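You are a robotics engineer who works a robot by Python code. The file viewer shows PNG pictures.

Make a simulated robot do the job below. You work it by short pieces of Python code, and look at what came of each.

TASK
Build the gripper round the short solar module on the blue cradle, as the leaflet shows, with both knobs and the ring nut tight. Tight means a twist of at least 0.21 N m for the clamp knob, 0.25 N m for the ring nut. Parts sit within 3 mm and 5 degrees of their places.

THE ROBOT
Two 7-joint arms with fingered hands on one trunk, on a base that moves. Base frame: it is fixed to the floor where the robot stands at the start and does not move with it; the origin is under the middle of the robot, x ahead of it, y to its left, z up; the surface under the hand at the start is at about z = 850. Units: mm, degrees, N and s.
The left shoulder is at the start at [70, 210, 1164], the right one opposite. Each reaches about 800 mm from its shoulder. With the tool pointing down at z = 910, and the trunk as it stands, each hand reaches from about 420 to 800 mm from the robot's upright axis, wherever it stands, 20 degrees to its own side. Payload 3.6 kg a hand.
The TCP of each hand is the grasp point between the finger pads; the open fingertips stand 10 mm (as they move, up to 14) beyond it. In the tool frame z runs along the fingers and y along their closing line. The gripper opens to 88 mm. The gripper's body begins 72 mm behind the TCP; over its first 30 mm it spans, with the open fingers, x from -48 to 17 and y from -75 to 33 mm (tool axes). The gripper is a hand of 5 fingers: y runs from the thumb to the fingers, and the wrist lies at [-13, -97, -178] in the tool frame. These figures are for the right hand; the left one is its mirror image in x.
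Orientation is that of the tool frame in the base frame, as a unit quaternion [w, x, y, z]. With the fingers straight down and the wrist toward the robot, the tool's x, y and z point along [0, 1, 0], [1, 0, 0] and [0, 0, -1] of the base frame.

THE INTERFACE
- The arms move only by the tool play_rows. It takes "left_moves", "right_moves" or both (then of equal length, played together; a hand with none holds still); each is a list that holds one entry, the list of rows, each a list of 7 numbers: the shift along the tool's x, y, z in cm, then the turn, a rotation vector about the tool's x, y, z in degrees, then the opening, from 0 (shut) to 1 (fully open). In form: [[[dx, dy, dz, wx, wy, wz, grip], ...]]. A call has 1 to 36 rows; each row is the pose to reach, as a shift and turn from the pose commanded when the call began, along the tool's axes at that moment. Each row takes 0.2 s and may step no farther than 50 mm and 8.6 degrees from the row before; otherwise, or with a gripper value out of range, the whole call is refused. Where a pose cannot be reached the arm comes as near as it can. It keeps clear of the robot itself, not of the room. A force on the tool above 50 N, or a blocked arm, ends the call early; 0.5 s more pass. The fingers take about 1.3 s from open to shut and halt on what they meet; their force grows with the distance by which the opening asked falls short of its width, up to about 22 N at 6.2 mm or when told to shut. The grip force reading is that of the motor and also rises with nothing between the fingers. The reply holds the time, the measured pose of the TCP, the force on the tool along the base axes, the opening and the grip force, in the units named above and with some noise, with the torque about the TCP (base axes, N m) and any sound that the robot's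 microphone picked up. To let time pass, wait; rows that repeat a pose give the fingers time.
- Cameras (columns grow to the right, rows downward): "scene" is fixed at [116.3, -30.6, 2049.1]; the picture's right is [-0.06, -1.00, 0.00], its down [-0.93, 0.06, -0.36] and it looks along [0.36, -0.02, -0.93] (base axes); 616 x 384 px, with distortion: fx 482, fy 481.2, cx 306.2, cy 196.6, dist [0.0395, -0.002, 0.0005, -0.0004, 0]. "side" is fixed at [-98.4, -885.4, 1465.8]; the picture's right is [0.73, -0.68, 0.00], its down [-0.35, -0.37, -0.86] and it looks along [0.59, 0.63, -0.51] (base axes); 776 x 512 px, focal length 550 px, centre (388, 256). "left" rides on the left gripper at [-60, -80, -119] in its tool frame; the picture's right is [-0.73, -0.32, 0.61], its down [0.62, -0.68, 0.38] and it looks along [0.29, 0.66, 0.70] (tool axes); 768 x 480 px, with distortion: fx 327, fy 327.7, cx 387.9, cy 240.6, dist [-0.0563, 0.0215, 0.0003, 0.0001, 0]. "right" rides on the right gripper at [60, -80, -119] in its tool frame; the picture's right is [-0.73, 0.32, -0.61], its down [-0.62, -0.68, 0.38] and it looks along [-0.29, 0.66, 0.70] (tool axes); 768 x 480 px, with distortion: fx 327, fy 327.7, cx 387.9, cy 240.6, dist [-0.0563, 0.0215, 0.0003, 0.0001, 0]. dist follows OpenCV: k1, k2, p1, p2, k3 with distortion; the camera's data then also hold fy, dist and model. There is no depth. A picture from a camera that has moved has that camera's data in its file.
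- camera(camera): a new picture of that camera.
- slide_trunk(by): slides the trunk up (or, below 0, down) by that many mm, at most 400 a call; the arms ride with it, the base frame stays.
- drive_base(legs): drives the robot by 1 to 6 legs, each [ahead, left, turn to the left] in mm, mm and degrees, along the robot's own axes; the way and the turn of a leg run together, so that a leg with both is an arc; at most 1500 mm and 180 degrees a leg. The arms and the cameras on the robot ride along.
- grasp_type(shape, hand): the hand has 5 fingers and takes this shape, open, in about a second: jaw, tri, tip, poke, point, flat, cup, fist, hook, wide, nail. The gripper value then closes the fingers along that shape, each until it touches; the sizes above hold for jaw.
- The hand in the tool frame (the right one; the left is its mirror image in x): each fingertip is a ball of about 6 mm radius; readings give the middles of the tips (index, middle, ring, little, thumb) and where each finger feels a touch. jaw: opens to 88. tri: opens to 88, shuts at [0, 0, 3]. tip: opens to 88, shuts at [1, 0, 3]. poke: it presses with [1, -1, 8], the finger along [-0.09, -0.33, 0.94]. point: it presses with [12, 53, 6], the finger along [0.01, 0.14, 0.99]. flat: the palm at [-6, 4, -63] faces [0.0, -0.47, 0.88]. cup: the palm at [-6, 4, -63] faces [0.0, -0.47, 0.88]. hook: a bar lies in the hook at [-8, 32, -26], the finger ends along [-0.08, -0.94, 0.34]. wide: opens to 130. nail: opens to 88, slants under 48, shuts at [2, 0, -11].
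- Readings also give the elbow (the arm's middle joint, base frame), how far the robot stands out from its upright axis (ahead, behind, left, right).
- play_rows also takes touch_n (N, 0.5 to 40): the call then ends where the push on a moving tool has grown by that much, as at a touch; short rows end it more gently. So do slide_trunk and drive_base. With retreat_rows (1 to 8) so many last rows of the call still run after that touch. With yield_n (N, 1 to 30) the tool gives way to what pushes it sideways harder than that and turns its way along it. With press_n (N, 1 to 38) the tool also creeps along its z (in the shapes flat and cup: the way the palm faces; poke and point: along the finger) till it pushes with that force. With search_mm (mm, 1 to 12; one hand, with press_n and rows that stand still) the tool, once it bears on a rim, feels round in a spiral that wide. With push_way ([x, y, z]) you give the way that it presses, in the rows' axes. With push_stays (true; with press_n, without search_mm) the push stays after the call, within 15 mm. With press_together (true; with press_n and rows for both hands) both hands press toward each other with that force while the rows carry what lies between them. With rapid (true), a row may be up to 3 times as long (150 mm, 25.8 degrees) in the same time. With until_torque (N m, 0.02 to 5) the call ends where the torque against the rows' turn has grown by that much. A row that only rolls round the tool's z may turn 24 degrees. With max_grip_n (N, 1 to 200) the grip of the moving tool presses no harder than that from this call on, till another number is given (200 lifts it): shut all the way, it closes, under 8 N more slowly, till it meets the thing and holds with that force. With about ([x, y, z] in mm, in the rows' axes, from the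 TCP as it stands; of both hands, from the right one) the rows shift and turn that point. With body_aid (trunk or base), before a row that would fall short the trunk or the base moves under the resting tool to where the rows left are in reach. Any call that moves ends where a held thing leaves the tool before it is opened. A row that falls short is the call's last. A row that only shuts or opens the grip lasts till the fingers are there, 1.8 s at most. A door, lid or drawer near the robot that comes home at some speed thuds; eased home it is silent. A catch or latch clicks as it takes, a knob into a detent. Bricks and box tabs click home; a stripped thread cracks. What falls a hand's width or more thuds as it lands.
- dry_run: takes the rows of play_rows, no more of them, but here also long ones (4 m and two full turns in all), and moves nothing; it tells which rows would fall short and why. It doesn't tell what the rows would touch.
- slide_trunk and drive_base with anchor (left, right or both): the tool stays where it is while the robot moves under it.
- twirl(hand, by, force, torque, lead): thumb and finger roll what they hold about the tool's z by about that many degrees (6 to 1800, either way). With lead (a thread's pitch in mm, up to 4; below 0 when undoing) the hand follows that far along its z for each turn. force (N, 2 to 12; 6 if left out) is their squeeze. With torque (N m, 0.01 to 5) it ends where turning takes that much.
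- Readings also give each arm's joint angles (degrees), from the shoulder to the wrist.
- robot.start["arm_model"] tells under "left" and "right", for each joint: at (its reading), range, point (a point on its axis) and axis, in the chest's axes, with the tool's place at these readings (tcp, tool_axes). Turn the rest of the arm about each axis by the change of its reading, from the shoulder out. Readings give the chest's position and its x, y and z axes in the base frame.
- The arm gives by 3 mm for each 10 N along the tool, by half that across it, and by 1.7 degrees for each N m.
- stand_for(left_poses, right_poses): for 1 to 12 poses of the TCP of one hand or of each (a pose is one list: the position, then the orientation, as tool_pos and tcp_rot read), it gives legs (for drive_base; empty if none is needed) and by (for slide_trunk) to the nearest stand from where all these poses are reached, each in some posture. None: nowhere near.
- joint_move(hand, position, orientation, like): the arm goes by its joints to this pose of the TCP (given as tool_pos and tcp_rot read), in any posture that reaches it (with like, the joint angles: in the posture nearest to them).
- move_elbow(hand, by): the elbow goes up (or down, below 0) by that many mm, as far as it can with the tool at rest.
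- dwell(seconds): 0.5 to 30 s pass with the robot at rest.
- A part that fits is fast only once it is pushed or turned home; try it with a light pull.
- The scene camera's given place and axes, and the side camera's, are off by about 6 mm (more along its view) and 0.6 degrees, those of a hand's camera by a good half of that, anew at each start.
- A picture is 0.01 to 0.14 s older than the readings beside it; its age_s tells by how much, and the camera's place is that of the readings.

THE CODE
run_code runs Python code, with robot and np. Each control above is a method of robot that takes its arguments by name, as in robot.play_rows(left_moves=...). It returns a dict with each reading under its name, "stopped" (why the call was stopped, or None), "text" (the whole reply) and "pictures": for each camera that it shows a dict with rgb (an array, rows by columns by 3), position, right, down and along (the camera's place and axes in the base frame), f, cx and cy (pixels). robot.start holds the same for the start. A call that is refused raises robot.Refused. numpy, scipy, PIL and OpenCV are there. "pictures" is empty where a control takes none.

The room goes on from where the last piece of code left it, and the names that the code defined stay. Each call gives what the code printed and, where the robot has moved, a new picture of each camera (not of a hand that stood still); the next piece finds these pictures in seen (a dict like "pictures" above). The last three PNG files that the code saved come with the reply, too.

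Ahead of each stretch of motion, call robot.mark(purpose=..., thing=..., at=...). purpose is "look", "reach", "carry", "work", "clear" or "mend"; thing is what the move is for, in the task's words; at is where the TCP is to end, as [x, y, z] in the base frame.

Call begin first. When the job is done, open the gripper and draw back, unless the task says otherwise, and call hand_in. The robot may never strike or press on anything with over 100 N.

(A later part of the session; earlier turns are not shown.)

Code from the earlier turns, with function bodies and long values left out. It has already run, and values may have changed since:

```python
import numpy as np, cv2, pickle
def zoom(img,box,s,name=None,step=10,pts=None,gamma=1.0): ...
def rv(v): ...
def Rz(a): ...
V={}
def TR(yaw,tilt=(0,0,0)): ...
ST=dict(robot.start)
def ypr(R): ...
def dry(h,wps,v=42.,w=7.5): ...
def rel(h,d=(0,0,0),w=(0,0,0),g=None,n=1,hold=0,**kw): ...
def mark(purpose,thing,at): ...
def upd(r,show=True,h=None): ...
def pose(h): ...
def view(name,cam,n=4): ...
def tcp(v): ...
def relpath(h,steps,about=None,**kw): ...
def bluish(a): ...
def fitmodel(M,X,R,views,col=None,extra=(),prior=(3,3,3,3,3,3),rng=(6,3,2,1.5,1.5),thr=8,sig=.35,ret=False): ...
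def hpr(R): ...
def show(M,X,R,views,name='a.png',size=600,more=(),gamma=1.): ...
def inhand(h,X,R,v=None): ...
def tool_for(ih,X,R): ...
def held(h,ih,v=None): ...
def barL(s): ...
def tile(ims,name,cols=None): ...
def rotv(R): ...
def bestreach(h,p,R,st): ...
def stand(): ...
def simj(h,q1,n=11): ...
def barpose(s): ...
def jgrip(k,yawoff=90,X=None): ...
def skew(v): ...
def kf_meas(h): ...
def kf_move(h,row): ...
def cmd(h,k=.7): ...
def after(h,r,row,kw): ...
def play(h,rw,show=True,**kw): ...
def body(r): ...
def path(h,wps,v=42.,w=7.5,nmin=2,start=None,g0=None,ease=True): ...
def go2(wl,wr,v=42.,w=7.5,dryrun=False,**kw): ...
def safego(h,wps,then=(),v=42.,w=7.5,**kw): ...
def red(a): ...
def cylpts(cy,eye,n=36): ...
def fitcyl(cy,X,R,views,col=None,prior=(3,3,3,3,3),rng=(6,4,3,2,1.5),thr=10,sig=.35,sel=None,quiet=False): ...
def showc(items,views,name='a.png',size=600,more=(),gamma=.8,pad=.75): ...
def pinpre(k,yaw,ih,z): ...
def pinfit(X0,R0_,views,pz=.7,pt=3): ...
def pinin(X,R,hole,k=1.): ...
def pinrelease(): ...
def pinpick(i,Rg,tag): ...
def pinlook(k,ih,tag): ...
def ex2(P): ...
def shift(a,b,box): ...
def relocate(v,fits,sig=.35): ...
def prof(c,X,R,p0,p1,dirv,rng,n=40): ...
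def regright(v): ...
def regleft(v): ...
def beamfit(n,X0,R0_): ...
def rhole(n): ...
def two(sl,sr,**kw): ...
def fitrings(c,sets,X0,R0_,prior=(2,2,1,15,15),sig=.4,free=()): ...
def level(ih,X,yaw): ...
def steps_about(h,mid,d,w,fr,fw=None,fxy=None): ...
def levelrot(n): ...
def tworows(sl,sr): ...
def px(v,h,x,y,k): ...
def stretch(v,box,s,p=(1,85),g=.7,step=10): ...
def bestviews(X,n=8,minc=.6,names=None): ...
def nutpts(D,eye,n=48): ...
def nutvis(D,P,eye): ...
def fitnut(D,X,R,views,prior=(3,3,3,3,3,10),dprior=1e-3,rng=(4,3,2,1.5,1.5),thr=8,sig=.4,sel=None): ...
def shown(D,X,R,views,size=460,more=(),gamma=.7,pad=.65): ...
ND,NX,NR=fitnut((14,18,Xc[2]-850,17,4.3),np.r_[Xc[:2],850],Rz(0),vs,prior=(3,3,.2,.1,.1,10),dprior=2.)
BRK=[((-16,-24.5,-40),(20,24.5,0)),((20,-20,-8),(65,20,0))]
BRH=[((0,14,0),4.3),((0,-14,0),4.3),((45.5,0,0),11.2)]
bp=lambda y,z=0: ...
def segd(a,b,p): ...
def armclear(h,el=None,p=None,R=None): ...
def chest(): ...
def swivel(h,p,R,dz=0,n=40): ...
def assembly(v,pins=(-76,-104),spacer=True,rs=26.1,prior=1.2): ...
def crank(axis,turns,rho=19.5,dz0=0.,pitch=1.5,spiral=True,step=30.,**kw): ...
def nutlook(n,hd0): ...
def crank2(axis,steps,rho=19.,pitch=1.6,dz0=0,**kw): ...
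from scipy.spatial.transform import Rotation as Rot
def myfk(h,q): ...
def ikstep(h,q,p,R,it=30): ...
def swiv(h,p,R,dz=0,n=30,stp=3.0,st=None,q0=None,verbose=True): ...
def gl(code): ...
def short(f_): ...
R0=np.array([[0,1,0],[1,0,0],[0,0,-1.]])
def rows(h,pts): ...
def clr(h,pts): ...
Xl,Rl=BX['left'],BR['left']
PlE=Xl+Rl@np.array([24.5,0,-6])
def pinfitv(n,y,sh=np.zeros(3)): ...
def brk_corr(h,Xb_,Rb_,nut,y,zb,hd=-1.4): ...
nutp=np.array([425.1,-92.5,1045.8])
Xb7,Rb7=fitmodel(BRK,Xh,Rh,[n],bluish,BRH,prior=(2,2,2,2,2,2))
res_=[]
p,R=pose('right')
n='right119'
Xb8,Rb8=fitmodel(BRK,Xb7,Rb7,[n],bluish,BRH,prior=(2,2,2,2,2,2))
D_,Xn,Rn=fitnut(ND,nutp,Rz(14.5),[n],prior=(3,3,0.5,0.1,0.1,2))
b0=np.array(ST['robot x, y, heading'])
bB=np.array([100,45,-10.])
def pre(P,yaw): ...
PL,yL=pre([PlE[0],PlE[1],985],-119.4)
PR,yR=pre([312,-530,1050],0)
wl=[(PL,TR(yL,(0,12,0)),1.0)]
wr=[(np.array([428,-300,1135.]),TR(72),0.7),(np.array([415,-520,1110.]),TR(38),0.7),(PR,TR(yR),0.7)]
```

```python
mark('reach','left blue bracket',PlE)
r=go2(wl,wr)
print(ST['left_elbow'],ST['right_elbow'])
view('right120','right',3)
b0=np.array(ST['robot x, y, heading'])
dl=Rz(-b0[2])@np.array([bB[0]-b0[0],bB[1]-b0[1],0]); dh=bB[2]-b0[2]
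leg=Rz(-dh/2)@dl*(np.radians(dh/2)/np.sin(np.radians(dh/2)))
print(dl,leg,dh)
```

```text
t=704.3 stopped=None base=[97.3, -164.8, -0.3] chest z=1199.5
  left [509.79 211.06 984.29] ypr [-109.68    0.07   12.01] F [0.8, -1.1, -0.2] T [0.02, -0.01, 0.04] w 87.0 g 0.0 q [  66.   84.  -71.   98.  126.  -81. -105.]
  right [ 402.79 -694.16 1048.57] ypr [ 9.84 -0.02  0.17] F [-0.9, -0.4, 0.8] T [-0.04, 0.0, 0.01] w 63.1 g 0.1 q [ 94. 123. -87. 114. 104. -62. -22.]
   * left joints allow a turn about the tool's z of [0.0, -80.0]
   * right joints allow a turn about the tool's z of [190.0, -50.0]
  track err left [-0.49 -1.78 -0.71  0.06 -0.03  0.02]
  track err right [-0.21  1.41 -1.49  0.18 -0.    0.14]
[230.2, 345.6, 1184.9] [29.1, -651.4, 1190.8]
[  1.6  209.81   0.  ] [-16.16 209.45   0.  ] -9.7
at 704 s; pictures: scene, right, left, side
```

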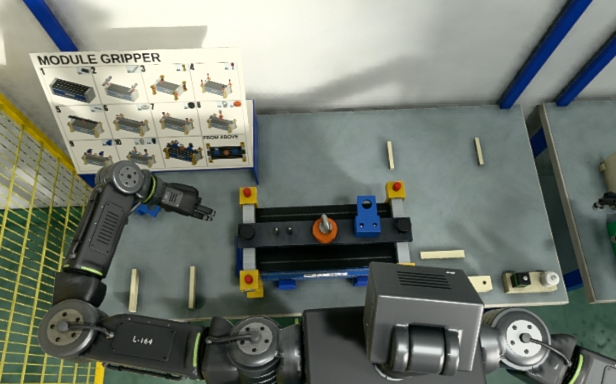

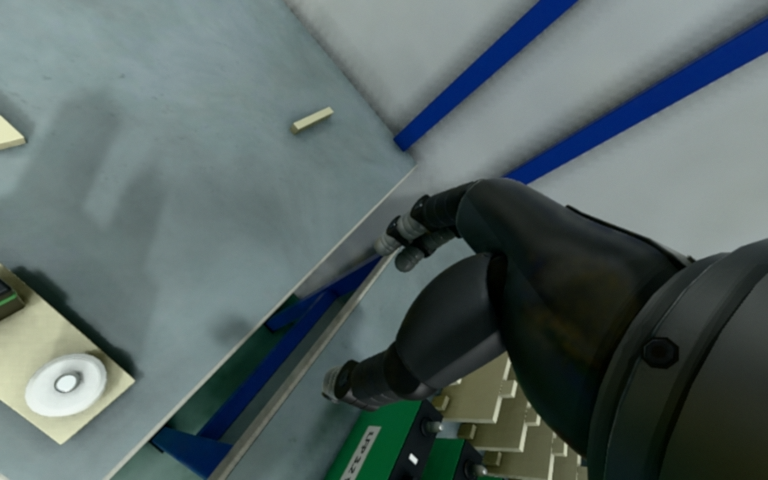

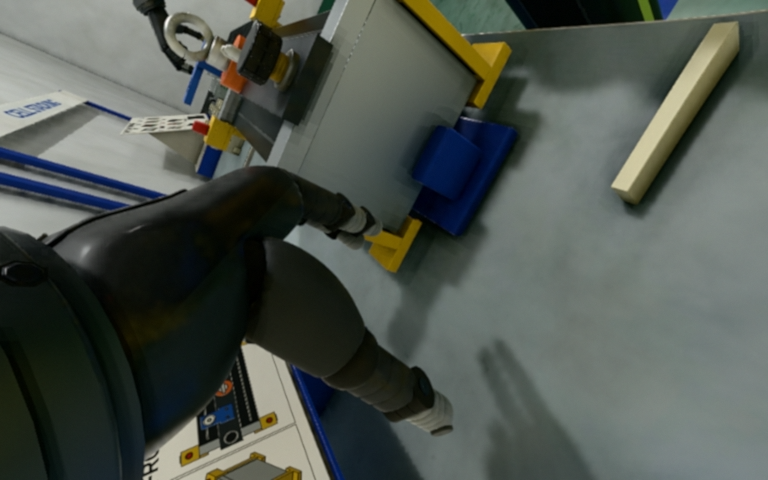

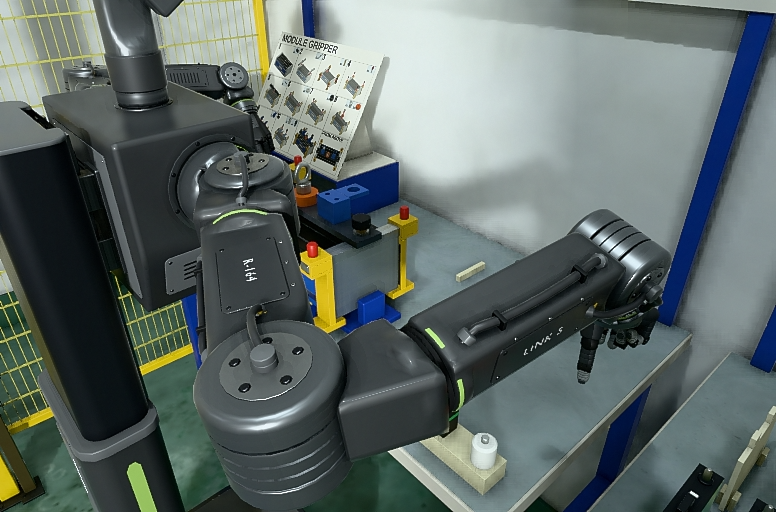

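```python
r=body(robot.drive_base(legs=[[float(leg[0]),float(leg[1]),float(dh)]]))
print(ST['left_elbow'],ST['right_elbow'])
view('left121','left',4); view('right121','right',4); view('scene121','scene',3); view('side121','side',3)
Xl1,Rl1=fitmodel(BRK,Xl,Rl,['left121'],bluish,BRH,prior=(8,8,1.0,0.3,0.3,3),rng=(12,8,5,3,2,1.5,1.5))
show(BRK,Xl1,Rl1,['left121'])
```

```text
t=706.4 stopped=None base=[103.2, 46.9, -10.1] chest z=1200.3
  left [571.23 348.3  983.43] ypr [-119.44   -0.02   12.11] F [1.5, 0.2, -0.1] T [-0.02, 0.01, 0.03] w 87.0 g 0.0 q [  66.   84.  -71.   98.  126.  -81. -105.]
  right [ 310.54 -525.58 1048.95] ypr [-0.17  0.06 -0.02] F [0.1, 0.8, 0.2] T [-0.02, -0.03, 0.01] w 63.1 g 0.0 q [ 94. 123. -87. 114. 103. -62. -22.]
[315.0, 530.4, 1186.7] [-53.5, -417.1, 1190.3]
fit [583.32 369.86 889.62] rot [-119.34    0.06   -0.2 ] sd [0.11 0.17 0.33 0.19 0.2  0.16] [(228, 0.19)]
at 706 s; pictures: scene, right, left, side, a.png
```

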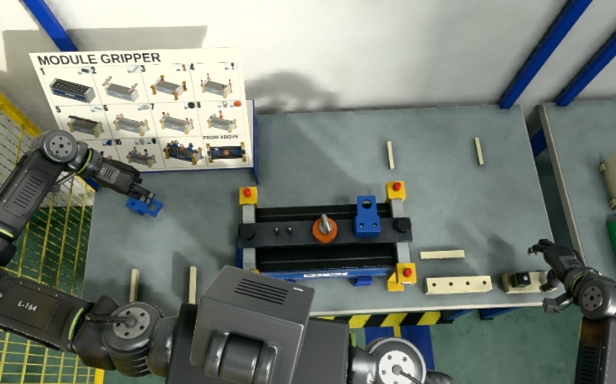

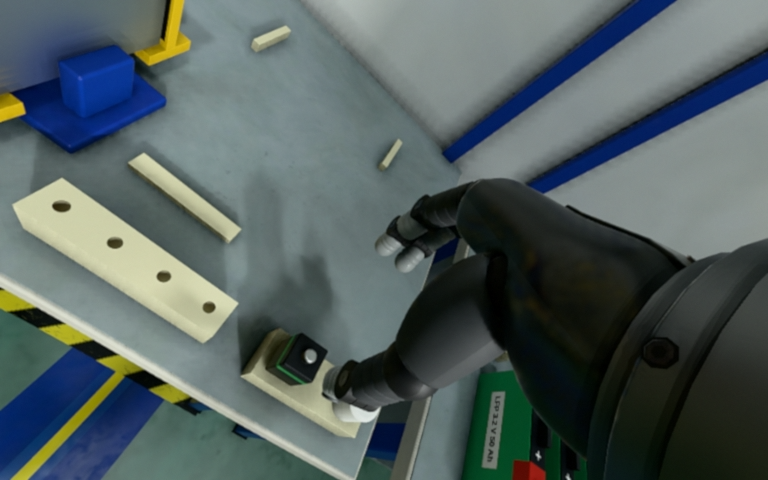

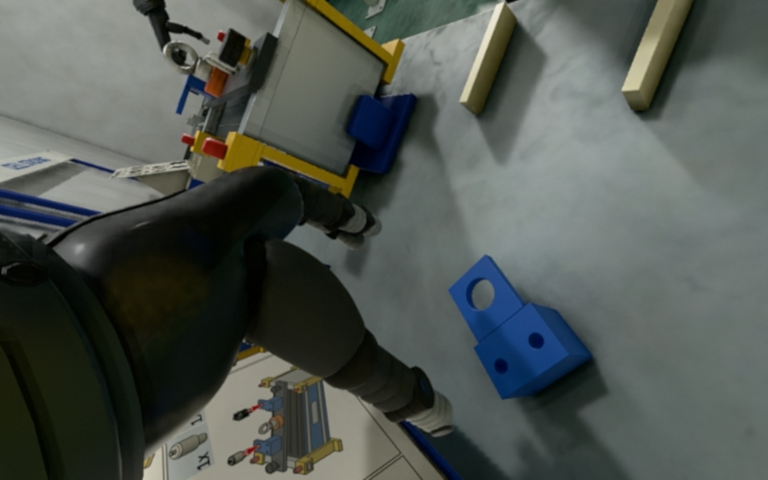

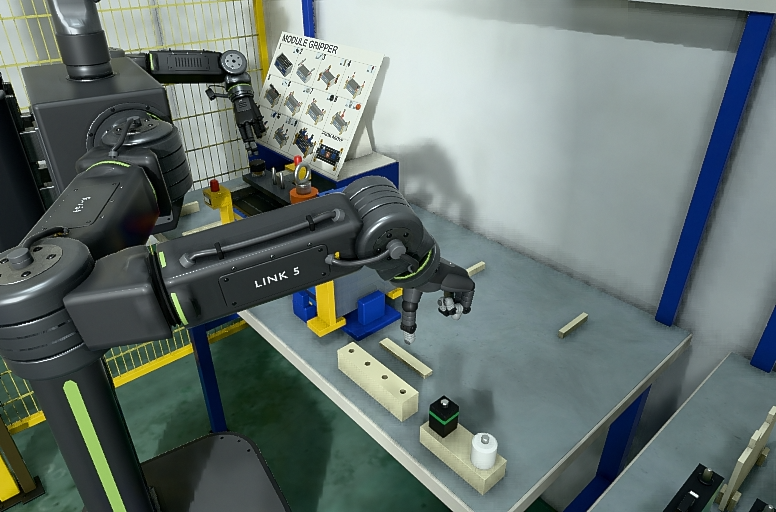

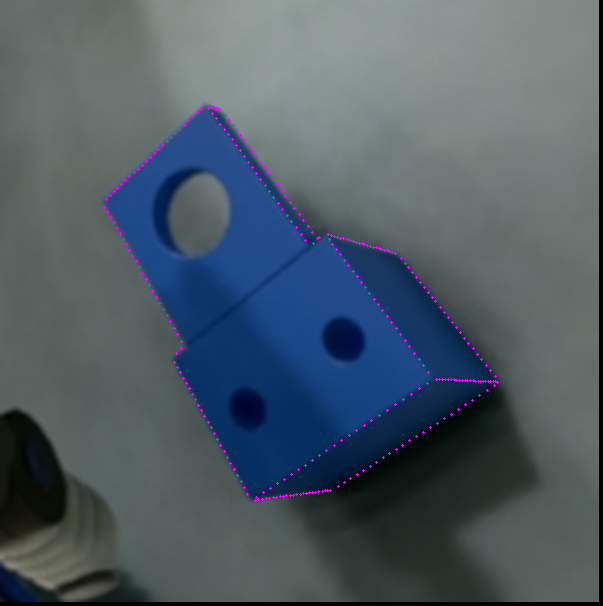

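```python
hdL=hpr(Rl1)[0]
RgL=Rz(hdL)@R0@rv((-2,0,0))@rv((0,12,0))
GL=Xl1+Rz(hdL)@np.array([25.5,0,-2.3])
print(GL,ypr(RgL))
mark('reach','left blue bracket',GL)
r=safego('left',[(GL+[0,0,18],RgL,1.0)],then=[(GL,RgL,1.0)],v=25,touch_n=5)
print(ST['left_fingertips'],ST['left_elbow'])
n='left122'; view(n,'left',4)
Xl2,Rl2=fitmodel(BRK,Xl1,Rl1,[n],bluish,BRH,prior=(3,3,1.5,0.3,0.3,2))
pt,Rt=tcp(n)
print('TCP in bracket',Rl2.T@(pt-Xl2))
print('tips in bracket',np.round([(Rl2.T@(pt+Rt@np.array(t)-Xl2)) for t in ST['left_fingertips']],1))
show(BRK,Xl2,Rl2,[n])
```

```text
[570.82 347.63 887.32] [-119.13   -2.01   12.  ]
t=710.0 stopped=None base=[103.2, 46.9, -10.1] chest z=1199.8
  left [571.81 345.78 906.05] ypr [-119.34   -1.57   12.1 ] F [0.1, -0.3, 0.0] T [-0.03, 0.0, -0.02] w 87.0 g 0.0 q [  58.   81.  -74.   92.  126.  -73. -114.]
   * left joints allow a turn about the tool's z of [100.0, -70.0]
  track err left [ 1.06 -1.86  0.71  0.33 -0.31 -0.16]
[[-5.7, 48.1, 2.8], [6.3, 50.2, 4.0], [20.9, -6.0, -47.1], [29.9, -7.1, -51.8], [-0.1, -50.4, 1.4]] [329.9, 524.3, 1163.6]
fit [583.62 369.22 889.18] rot [-119.5    -0.04   -0.1 ] sd [0.12 0.21 0.27 0.18 0.19 0.18] [(188, 0.38)]
TCP in bracket [26.22  1.3  16.87]
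tips in bracket [[ 74.4  -3.7  14.3]
 [ 76.5   8.3  15.6]
 [ 18.8  12.   67.1]
 [ 17.6  19.8  73.5]
 [-24.1   1.5  14.1]]
at 710 s; pictures: scene, left, side, a.png
```

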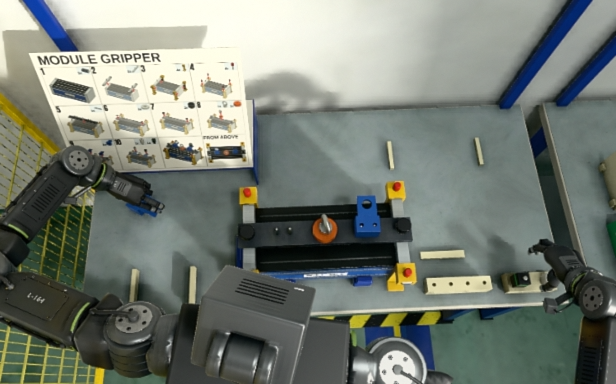

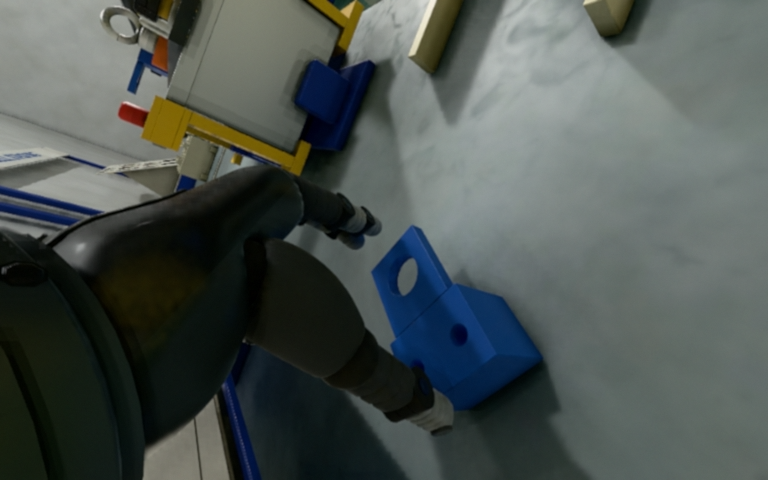

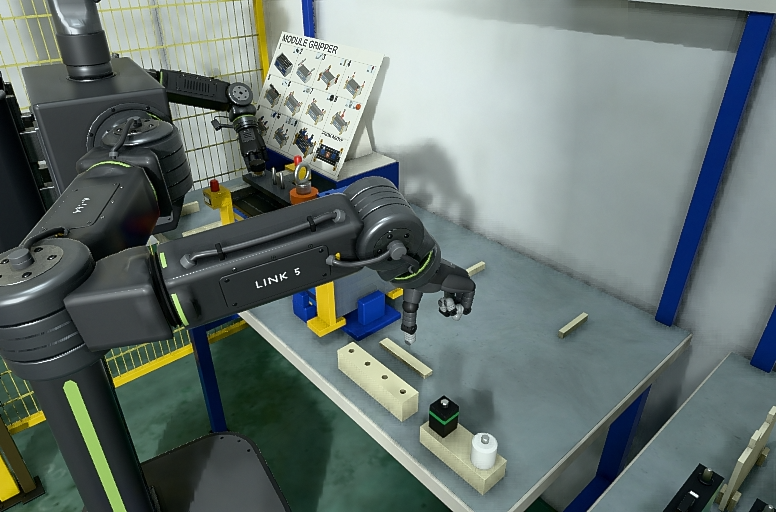

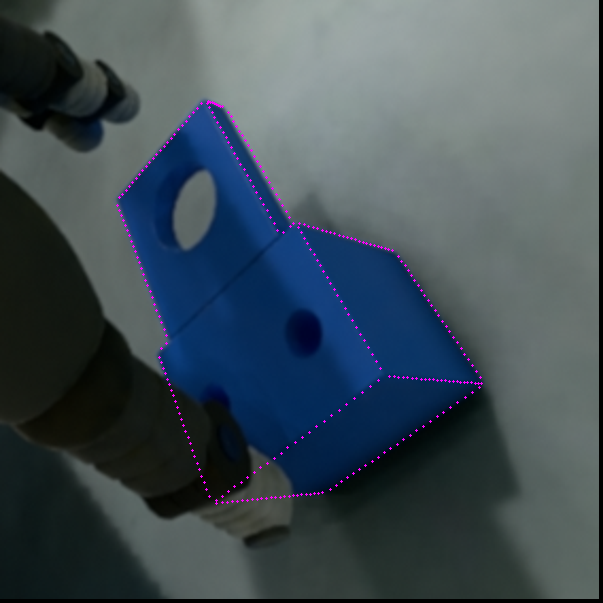

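```python
d=Rl2@np.array([-0.9,-1.9,-19.3])
r=relpath('left',[(d*[g,g,f],(0,0,0),1.0) for f,g in ((0.2,0.7),(0.45,1),(0.7,1),(0.88,1),(1,1),(1,1))],touch_n=3)
n='left123'; view(n,'left',4)
Xl3,Rl3=fitmodel(BRK,Xl2,Rl2,[n],bluish,BRH,prior=(3,3,1.5,0.3,0.3,2))
pt,Rt=tcp(n)
print('TCP in bracket',Rl3.T@(pt-Xl3))
print('tips in bracket',np.round([(Rl3.T@(pt+Rt@np.array(t)-Xl3)) for t in ST['left_fingertips']],1))
show(BRK,Xl3,Rl3,[n])
```

```text
t=711.5 stopped=None base=[103.2, 46.9, -10.1] chest z=1199.8
  left [570.47 347.8  887.27] ypr [-119.3    -1.62   12.06] F [-0.8, -0.1, -0.3] T [0.01, 0.03, -0.01] w 87.3 g 0.1 q [  55.   80.  -75.   91.  126.  -71. -116.]
   * left joints allow a turn about the tool's z of [100.0, -70.0]
  track err left [ 0.3  -0.63  0.87  0.14 -0.09 -0.05]
fit [584.45 369.51 889.31] rot [-119.24   -0.11    0.11] sd [0.14 0.28 0.29 0.2  0.22 0.22] [(145, 0.39)]
TCP in bracket [25.77 -1.59 -2.12]
tips in bracket [[ 73.9  -6.8  -4.8]
 [ 76.    5.2  -3.4]
 [ 18.5   9.   48.2]
 [ 17.3  16.8  54.6]
 [-24.6  -1.2  -4.8]]
at 712 s; pictures: scene, left, side, a.png
```

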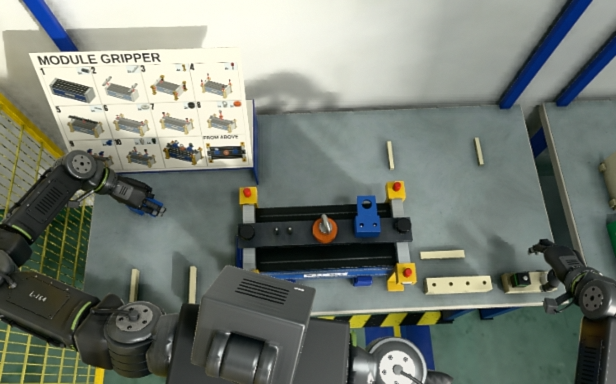

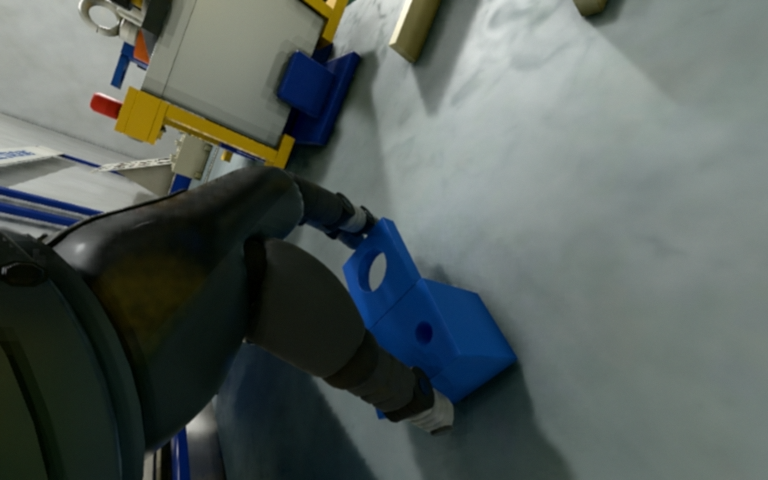

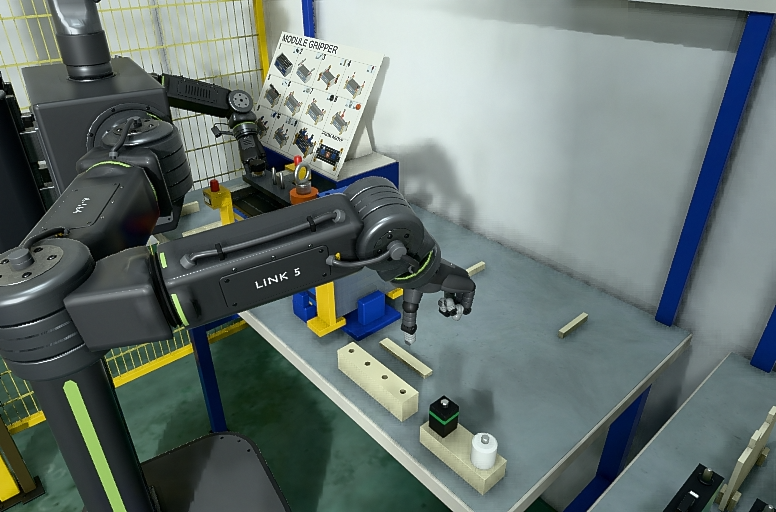

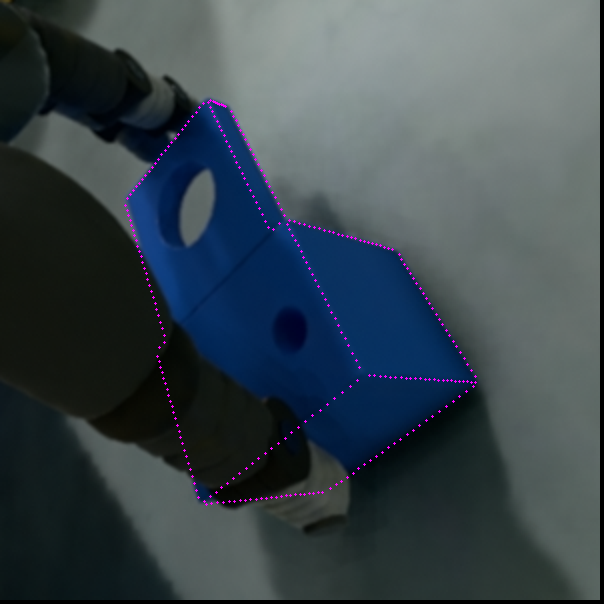

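```python
r=rel('left',g=0.0,hold=1,max_grip_n=13)
print(ST['left_touch'],ST['left_width'],ST['left_grasp_force'],ST['left_ft_force'],ST['left_fingertips'])
n='left124'; view(n,'left',4)
Xl4,Rl4=fitmodel(BRK,Xl3,Rl3,[n],bluish,BRH,prior=(3,3,1.5,1.5,1.5,2))
pt,Rt=tcp(n)
print('touch in bracket',np.round([(Rl4.T@(pt+Rt@np.array(t)-Xl4)) for t in ST['left_touch'] if t],1))
ihL=inhand('left',Xl4,Rl4,n)
TbL=np.array([425.1,-92.5,1067.6])+Rz(-1.4)@np.array([0,90,0])
PpL,RpL=tool_for(ihL,TbL+[0,0,44],Rz(-1.4)); print(PpL,ypr(RpL))
p,R=pose('left')
def Ry(yaw): return Rz(yaw-ypr(R)[0])@R
wpsL=[(p+[-3,-4,30],R),(np.array([545,325,1000.]),Ry(-108)),(np.array([505,240,1100.]),Ry(-72)),(np.array([470,110,1135.]),Ry(-32)),(PpL+[3,25,12],Ry(-7)),(PpL,RpL)]
r=dry('left',wpsL+[(PpL-[0,0,46],RpL)])
```

```text
t=712.8 stopped=None base=[103.2, 46.9, -10.1] chest z=1199.8
  left [568.55 346.48 888.2 ] ypr [-119.39   -1.56   12.08] F [-0.9, -0.7, 1.8] T [-0.04, 0.1, -0.02] w 79.3 g 12.9 q [  56.   80.  -75.   91.  126.  -71. -116.]
   * left_mean force [0.31, -0.04, 1.13]
   * left_touch [[-7.2, 40.8, -2.2], [7.6, 40.2, 3.3], None, None, [0.4, -41.9, -2.6]]
   * left joints allow a turn about the tool's z of [100.0, -70.0]
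  track err left [-1.7  -1.78  0.96  0.14 -0.1  -0.11]
[[-7.2, 40.8, -2.2], [7.6, 40.2, 3.3], None, None, [0.4, -41.9, -2.6]] 79.3 12.9 [-0.9, -0.7, 1.8] [[-7.5, 46.9, 3.4], [6.9, 44.0, 3.4], [20.9, -6.2, -50.1], [29.8, -6.5, -55.0], [0.8, -45.3, 1.7]]
fit [583.01 367.31 889.49] rot [-120.4     0.38    0.26] sd [0.16 0.19 0.27 0.26 0.3  0.24] [(147, 0.33)]
touch in bracket [[ 66.2  -8.8   0.6]
 [ 65.4   6.8  -1.6]
 [-16.7  -2.7   0.1]]
[ 452.53   -5.07 1110.39] [-0.38 -1.77 12.5 ]
21 rows: left hand would fall short: row 10, 11, 12, 13, 14, 15, 16, 17, 18, 19, 20, 21 (row 10: joint 4 at its end (1 is at the shoulder); short by 9.0 mm and 3.0 degrees; another posture of the arm reaches the last pose; with body_aid the robot looks for a place from which the rows are in reach)
left fingertips at the last pose, as now bent (base frame): [[500.0, -10.0, 1062.0], [498.0, 4.0, 1064.0], [447.0, 6.0, 1119.0], [446.0, 14.0, 1125.0], [408.0, -3.0, 1062.0]]
at 713 s; pictures: scene, left, side
```

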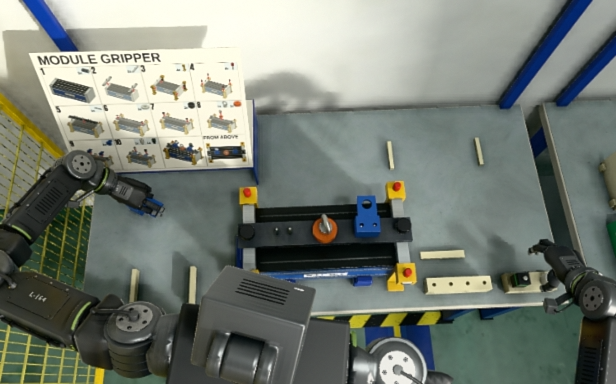

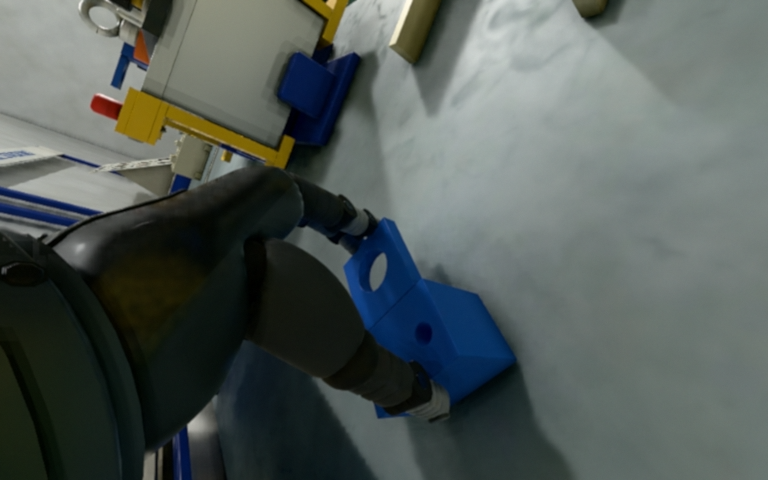

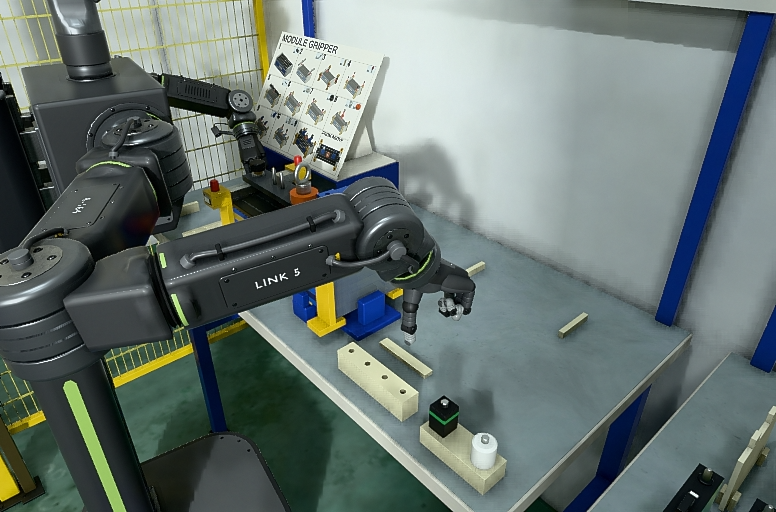

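```python
for w_ in ([(np.array([555,325,1000.]),Ry(-110)),(np.array([565,220,1100.]),Ry(-78)),(np.array([540,80,1135.]),Ry(-38)),(PpL+[22,8,12],Ry(-10))],
           [(np.array([550,320,1000.]),Ry(-110)),(np.array([545,200,1105.]),Ry(-85)),(np.array([510,60,1130.]),Ry(-50)),(PpL+[10,3,10],Ry(-16))]):
    wpsL=[(p+[-3,-4,30],R)]+w_+[(PpL,RpL)]
    r=dry('left',wpsL+[(PpL-[0,0,46],RpL)])
o=swiv('left',PpL,RpL)
```

```text
21 rows: every row is in reach
left fingertips at the last pose, as now bent (base frame): [[500.0, -10.0, 1062.0], [498.0, 4.0, 1064.0], [447.0, 6.0, 1119.0], [446.0, 14.0, 1125.0], [408.0, -3.0, 1062.0]]
22 rows: every row is in reach
left fingertips at the last pose, as now bent (base frame): [[500.0, -10.0, 1062.0], [498.0, 4.0, 1064.0], [447.0, 6.0, 1119.0], [446.0, 14.0, 1125.0], [408.0, -3.0, 1062.0]]
18 [ 144.    5. -112.  127.   99.  -78.  116.] el [ 394.  211. 1444.] mg 3 [(185, 'pinL1'), (188, 'pinL2')]
20 [ 151.    2. -116.  127.  103.  -71.  114.] el [ 364.  201. 1462.] mg 10 [(185, 'pinL1'), (188, 'pinL2')]
22 [ 157.   -1. -120.  127.  107.  -64.  112.] el [ 333.  189. 1477.] mg 13 [(185, 'pinL1'), (188, 'pinL2')]
24 [ 163.   -5. -124.  127.  112.  -57.  109.] el [ 301.  175. 1486.] mg 7 [(185, 'pinL1'), (188, 'pinL2')]
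26 [ 169.   -9. -127.  127.  117.  -50.  106.] el [ 269.  161. 1490.] mg 1 [(185, 'pinL1'), (188, 'pinL2')]
at 713 s; pictures: scene, side
```

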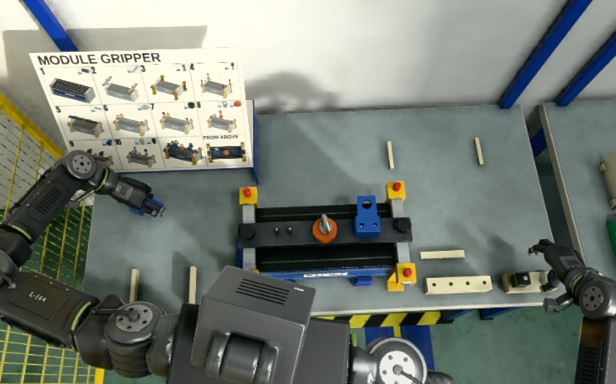

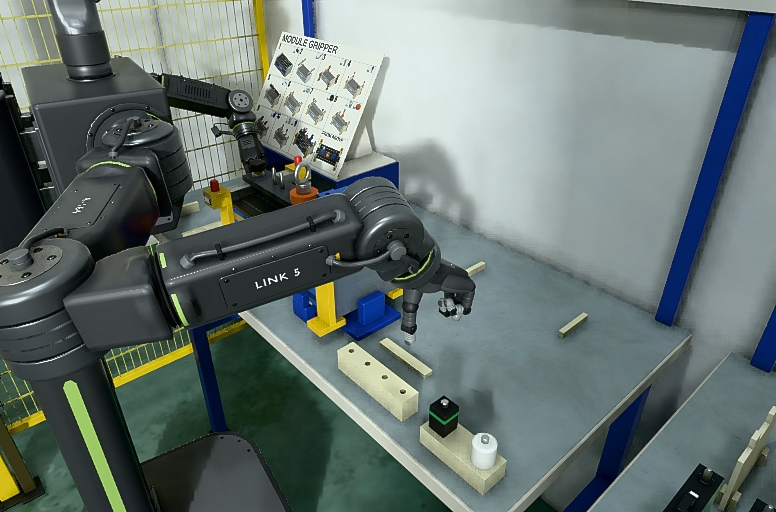

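```python
mark('carry','left blue bracket',PpL-[0,0,44])
r=relpath('left',[((0,0,3),(0,0,0)),((0,-0.5,8),(0,0,0)),((-1,-1,15),(0,0,0))])
n='left125'; view(n,'left',4)
Xh,Rh=held('left',ihL,n)
Xl5,Rl5=fitmodel(BRK,Xh,Rh,[n],bluish,BRH,prior=(3,3,3,4,4,3))
print('expected',Xh,hpr(Rh))
pt,Rt=tcp(n)
print('touch in bracket',np.round([(Rl5.T@(pt+Rt@np.array(t)-Xl5)) for t in ST['left_touch'] if t],1))
print('tips in bracket',np.round([(Rl5.T@(pt+Rt@np.array(t)-Xl5)) for t in ST['left_fingertips']],1))
show(BRK,Xl5,Rl5,[n])
```

```text
t=714.0 stopped=None base=[103.2, 46.9, -10.1] chest z=1199.8
  left [569.77 346.57 902.16] ypr [-119.31   -1.79   11.99] F [0.7, 0.1, -2.2] T [-0.02, 0.03, -0.01] w 79.0 g 12.6 q [  56.   81.  -74.   92.  126.  -72. -115.]
   * left_touch [[-7.6, 40.1, -0.9], [7.3, 40.2, 2.8], None, None, [-0.8, -42.5, -2.8]]
   * left joints allow a turn about the tool's z of [100.0, -70.0]
  track err left [ 0.89 -0.13  0.81 -0.05  0.12 -0.02]
fit [584.36 367.69 903.15] rot [-119.84   -0.85   -2.28] sd [0.15 0.2  0.28 0.34 0.31 0.25] [(148, 0.41)]
expected [584.22 367.42 903.34] [-120.34    0.23    0.45]
touch in bracket [[ 65.7  -9.5   0.4]
 [ 65.8   5.8  -0.8]
 [-17.   -3.8   0.3]]
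tips in bracket [[ 72.7  -8.7  -3.6]
 [ 69.6   5.5  -1.3]
 [ 18.7   9.5  55.6]
 [ 18.5  17.2  61.9]
 [-19.6  -1.4  -4. ]]
at 714 s; pictures: scene, left, side, a.png
```

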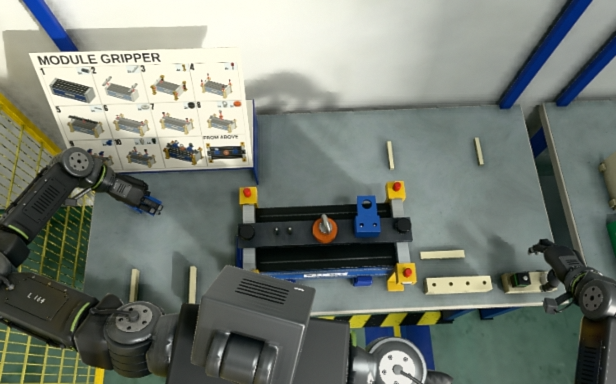

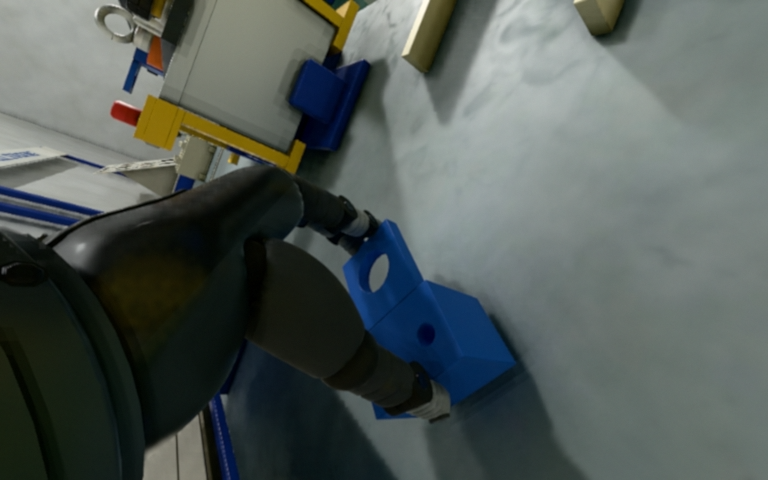

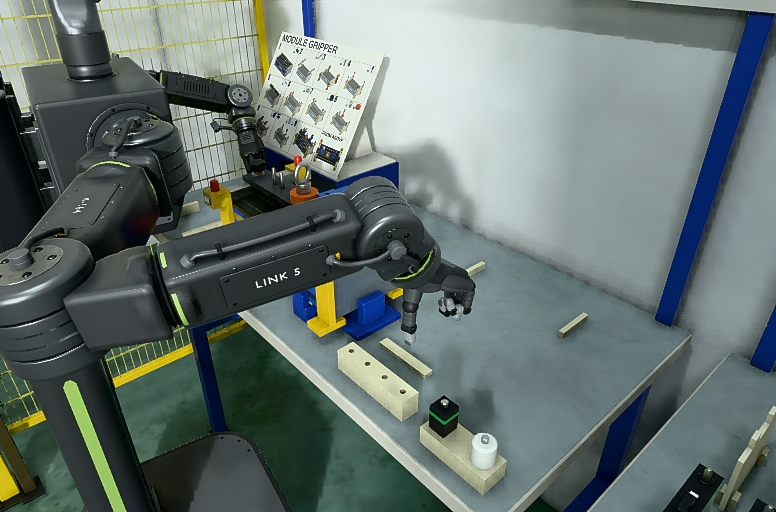

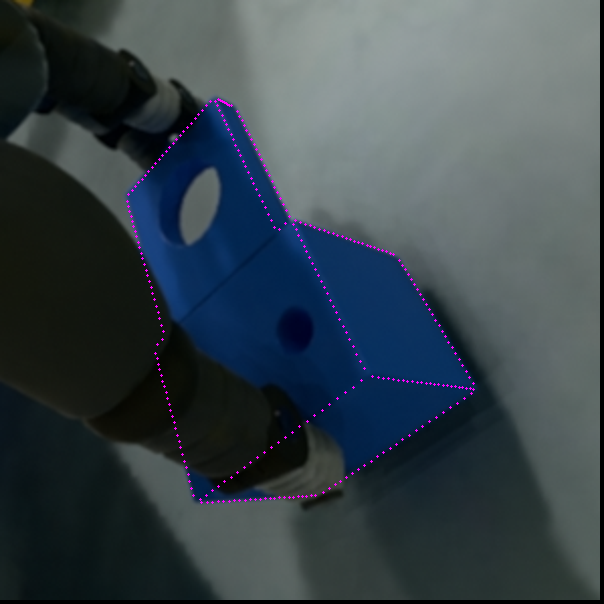

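```python
ih5=inhand('left',Xl5,Rl5,'left125')
r=upd(robot.dwell(seconds=2.0),show=False)
n='left126'; view(n,'left',4)
Xh,Rh=held('left',ih5,n)
Xl6,Rl6=fitmodel(BRK,Xh,Rh,[n],bluish,BRH,prior=(3,3,3,4,4,3))
print('expected',Xh,hpr(Rh))
a=V['left125']['rgb'].astype(float); b=V['left126']['rgb'].astype(float)
print(shift(V['left125'],V['left126'],(430,280,520,400)) if False else '')
import cv2
def shf(a,b,box):
    A=a[box[1]:box[3],box[0]:box[2]].mean(2).astype(np.float32); B=b[box[1]:box[3],box[0]:box[2]].mean(2).astype(np.float32)
    W=np.eye(2,3,dtype=np.float32)
    cc,W=cv2.findTransformECC(A,B,W,cv2.MOTION_TRANSLATION,(3,100,1e-6))
    return np.round(W[:,2],2),round(cc,3)
print(shf(a,b,(362,245,395,298)),shf(a,b,(410,318,442,350)),ST['left_touch'],ST['left_width'],ST['left_mean force'])
```

```text
fit [584.94 367.37 903.4 ] rot [-120.44   -1.13   -2.64] sd [0.15 0.21 0.29 0.32 0.3  0.24] [(145, 0.4)]
expected [584.35 367.67 903.17] [-119.79   -0.87   -2.27]

(array([-0.44,  0.19], dtype=float32), 0.992) (array([-1.62,  1.41], dtype=float32), 0.954) [[-8.3, 40.5, -0.3], [7.1, 40.1, 2.7], None, None, [1.3, -42.2, -3.4]] 79.0 [-0.12, 0.1, -1.88]
at 716 s; pictures: scene, side
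```

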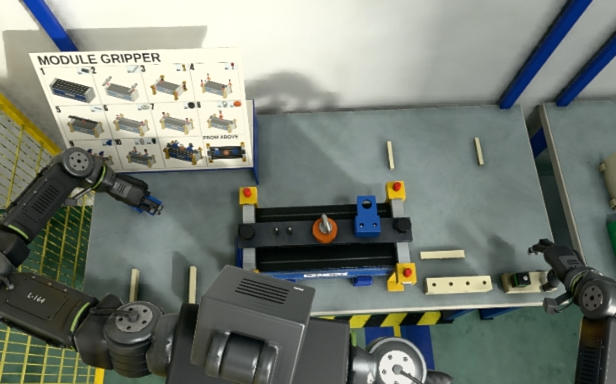

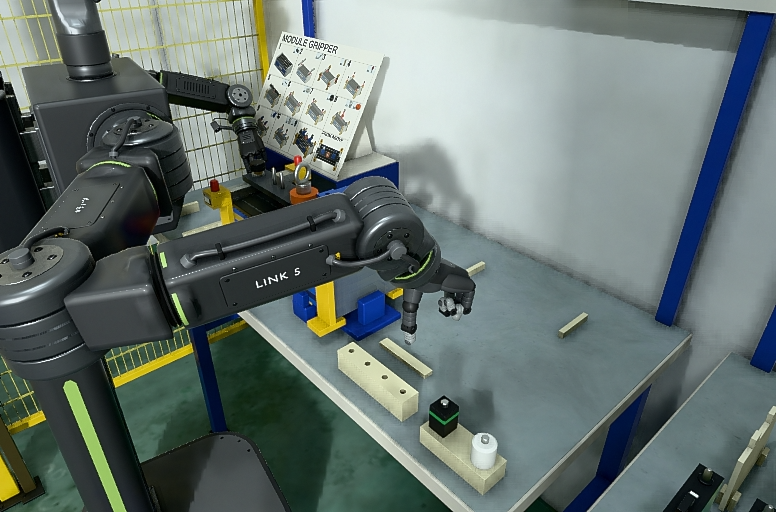

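```python
r=upd(robot.dwell(seconds=2.0),show=False)
n='left127'; view(n,'left',4)
Xh,Rh=held('left',inhand('left',Xl6,Rl6,'left126'),n)
Xl7,Rl7=fitmodel(BRK,Xh,Rh,[n],bluish,BRH,prior=(3,3,3,4,4,3))
print('expected',Xh,hpr(Rh))
a=V['left126']['rgb'].astype(float); b=V['left127']['rgb'].astype(float)
print(shf(a,b,(362,245,395,298)),shf(a,b,(410,318,442,350)),shf(a,b,(470,340,530,390)),ST['left_touch'],ST['left_width'],ST['left_mean force'])
tile([zoom(V[k]['rgb'],(330,200,530,440),3,gamma=0.6,step=20) for k in ('left124','left125','left127')],'a.png',3)
```

```text
fit [584.18 367.82 903.25] rot [-120.13   -0.95   -2.06] sd [0.15 0.19 0.26 0.29 0.31 0.25] [(145, 0.43)]
expected [584.94 367.32 903.41] [-120.45   -1.13   -2.64]
(array([ 0.41, -0.52], dtype=float32), 0.991) (array([ 1.21, -1.75], dtype=float32), 0.987) (array([ 2.25, -2.31], dtype=float32), 0.964) [[-8.1, 39.8, -0.6], [7.3, 40.3, 2.4], None, None, [-0.1, -41.6, -3.1]] 78.3 [0.04, -0.17, -2.01]
at 718 s; pictures: scene, side, a.png
```

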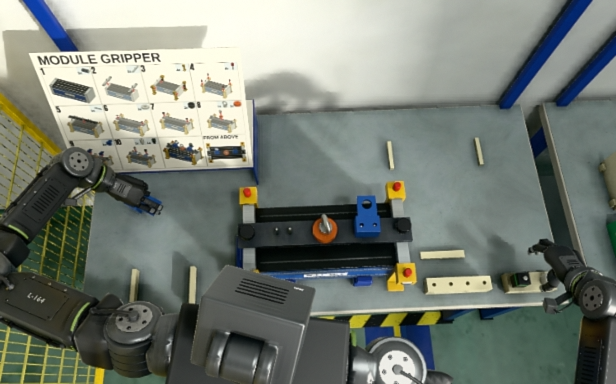

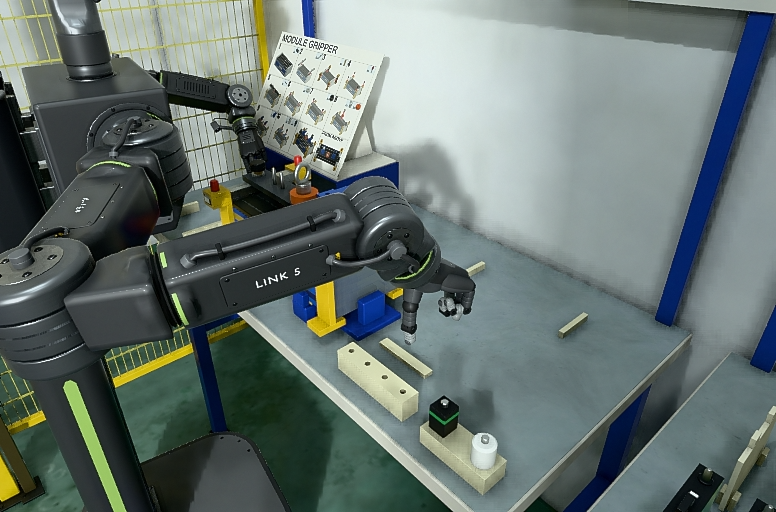

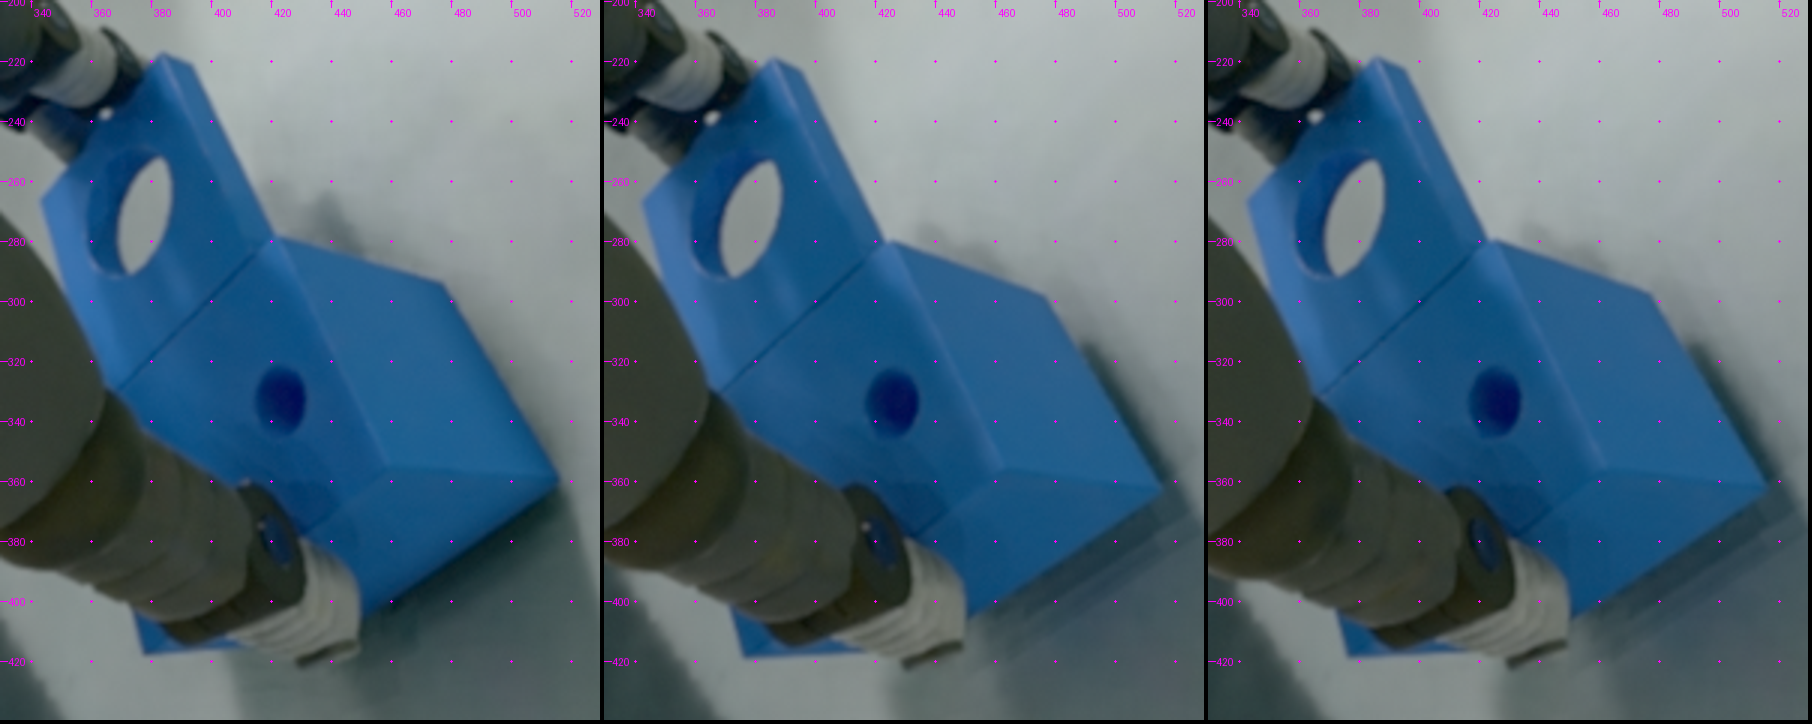

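```python
ihs=[inhand('left',X,R,n) for X,R,n in ((Xl5,Rl5,'left125'),(Xl6,Rl6,'left126'),(Xl7,Rl7,'left127'))]
ihL=(np.mean([i[0] for i in ihs],0),Rot.from_matrix([i[1] for i in ihs]).mean().as_matrix())
PpL,RpL=tool_for(ihL,TbL+[0,0,45],Rz(-1.4)); print(PpL,ypr(RpL))
p,R=pose('left')
def Ry(yaw): return Rz(yaw-ypr(RpL)[0])@RpL
wpsL=[(p+[-4,-5,30],R),(np.array([550,320,1005.]),Ry(-110)),(np.array([548,200,1110.]),Ry(-84)),(np.array([515,62,1135.]),Ry(-48)),(PpL+[11,4,12],Ry(-15)),(PpL,RpL)]
mark('carry','left blue bracket',PpL-[0,0,45])
r=safego('left',wpsL,then=[(PpL-[0,0,47],RpL)],v=34,w=6)
print(ST['left_elbow'])
n='left128'; view(n,'left',4)
Xh,Rh=held('left',ihL,n)
Xl8,Rl8=fitmodel(BRK,Xh,Rh,[n],bluish,BRH,prior=(3,3,3,4,4,3))
print('expected',Xh,hpr(Rh))
show(BRK,Xl8,Rl8,[n])
```

```text
[ 452.87   -5.33 1111.74] [-0.47 -2.09  9.49]
t=724.4 stopped=None base=[103.2, 46.9, -10.1] chest z=1200.2
  left [ 453.46   -4.   1112.33] ypr [-0.46 -1.93  9.64] F [1.3, -0.3, -2.4] T [0.01, -0.01, -0.03] w 80.1 g 13.0 q [ 146.    7. -113.  130.   99.  -75.  118.]
   * left_touch [[-8.4, 41.0, 0.4], [6.2, 41.6, 4.1], None, None, [0.1, -40.4, -2.2]]
   * left joints allow a turn about the tool's z of [170.0, -50.0]
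  track err left [0.76 1.26 1.47 0.14 0.19 0.03]
[387.3, 220.3, 1452.6]
fit [ 428.06   -1.14 1113.11] rot [-1.86  0.86  0.03] sd [0.12 0.14 0.22 0.21 0.17 0.15] [(171, 0.27)]
expected [ 427.89   -1.21 1113.27] [-1.37  0.16  0.16]
at 724 s; pictures: scene, left, side, a.png
```

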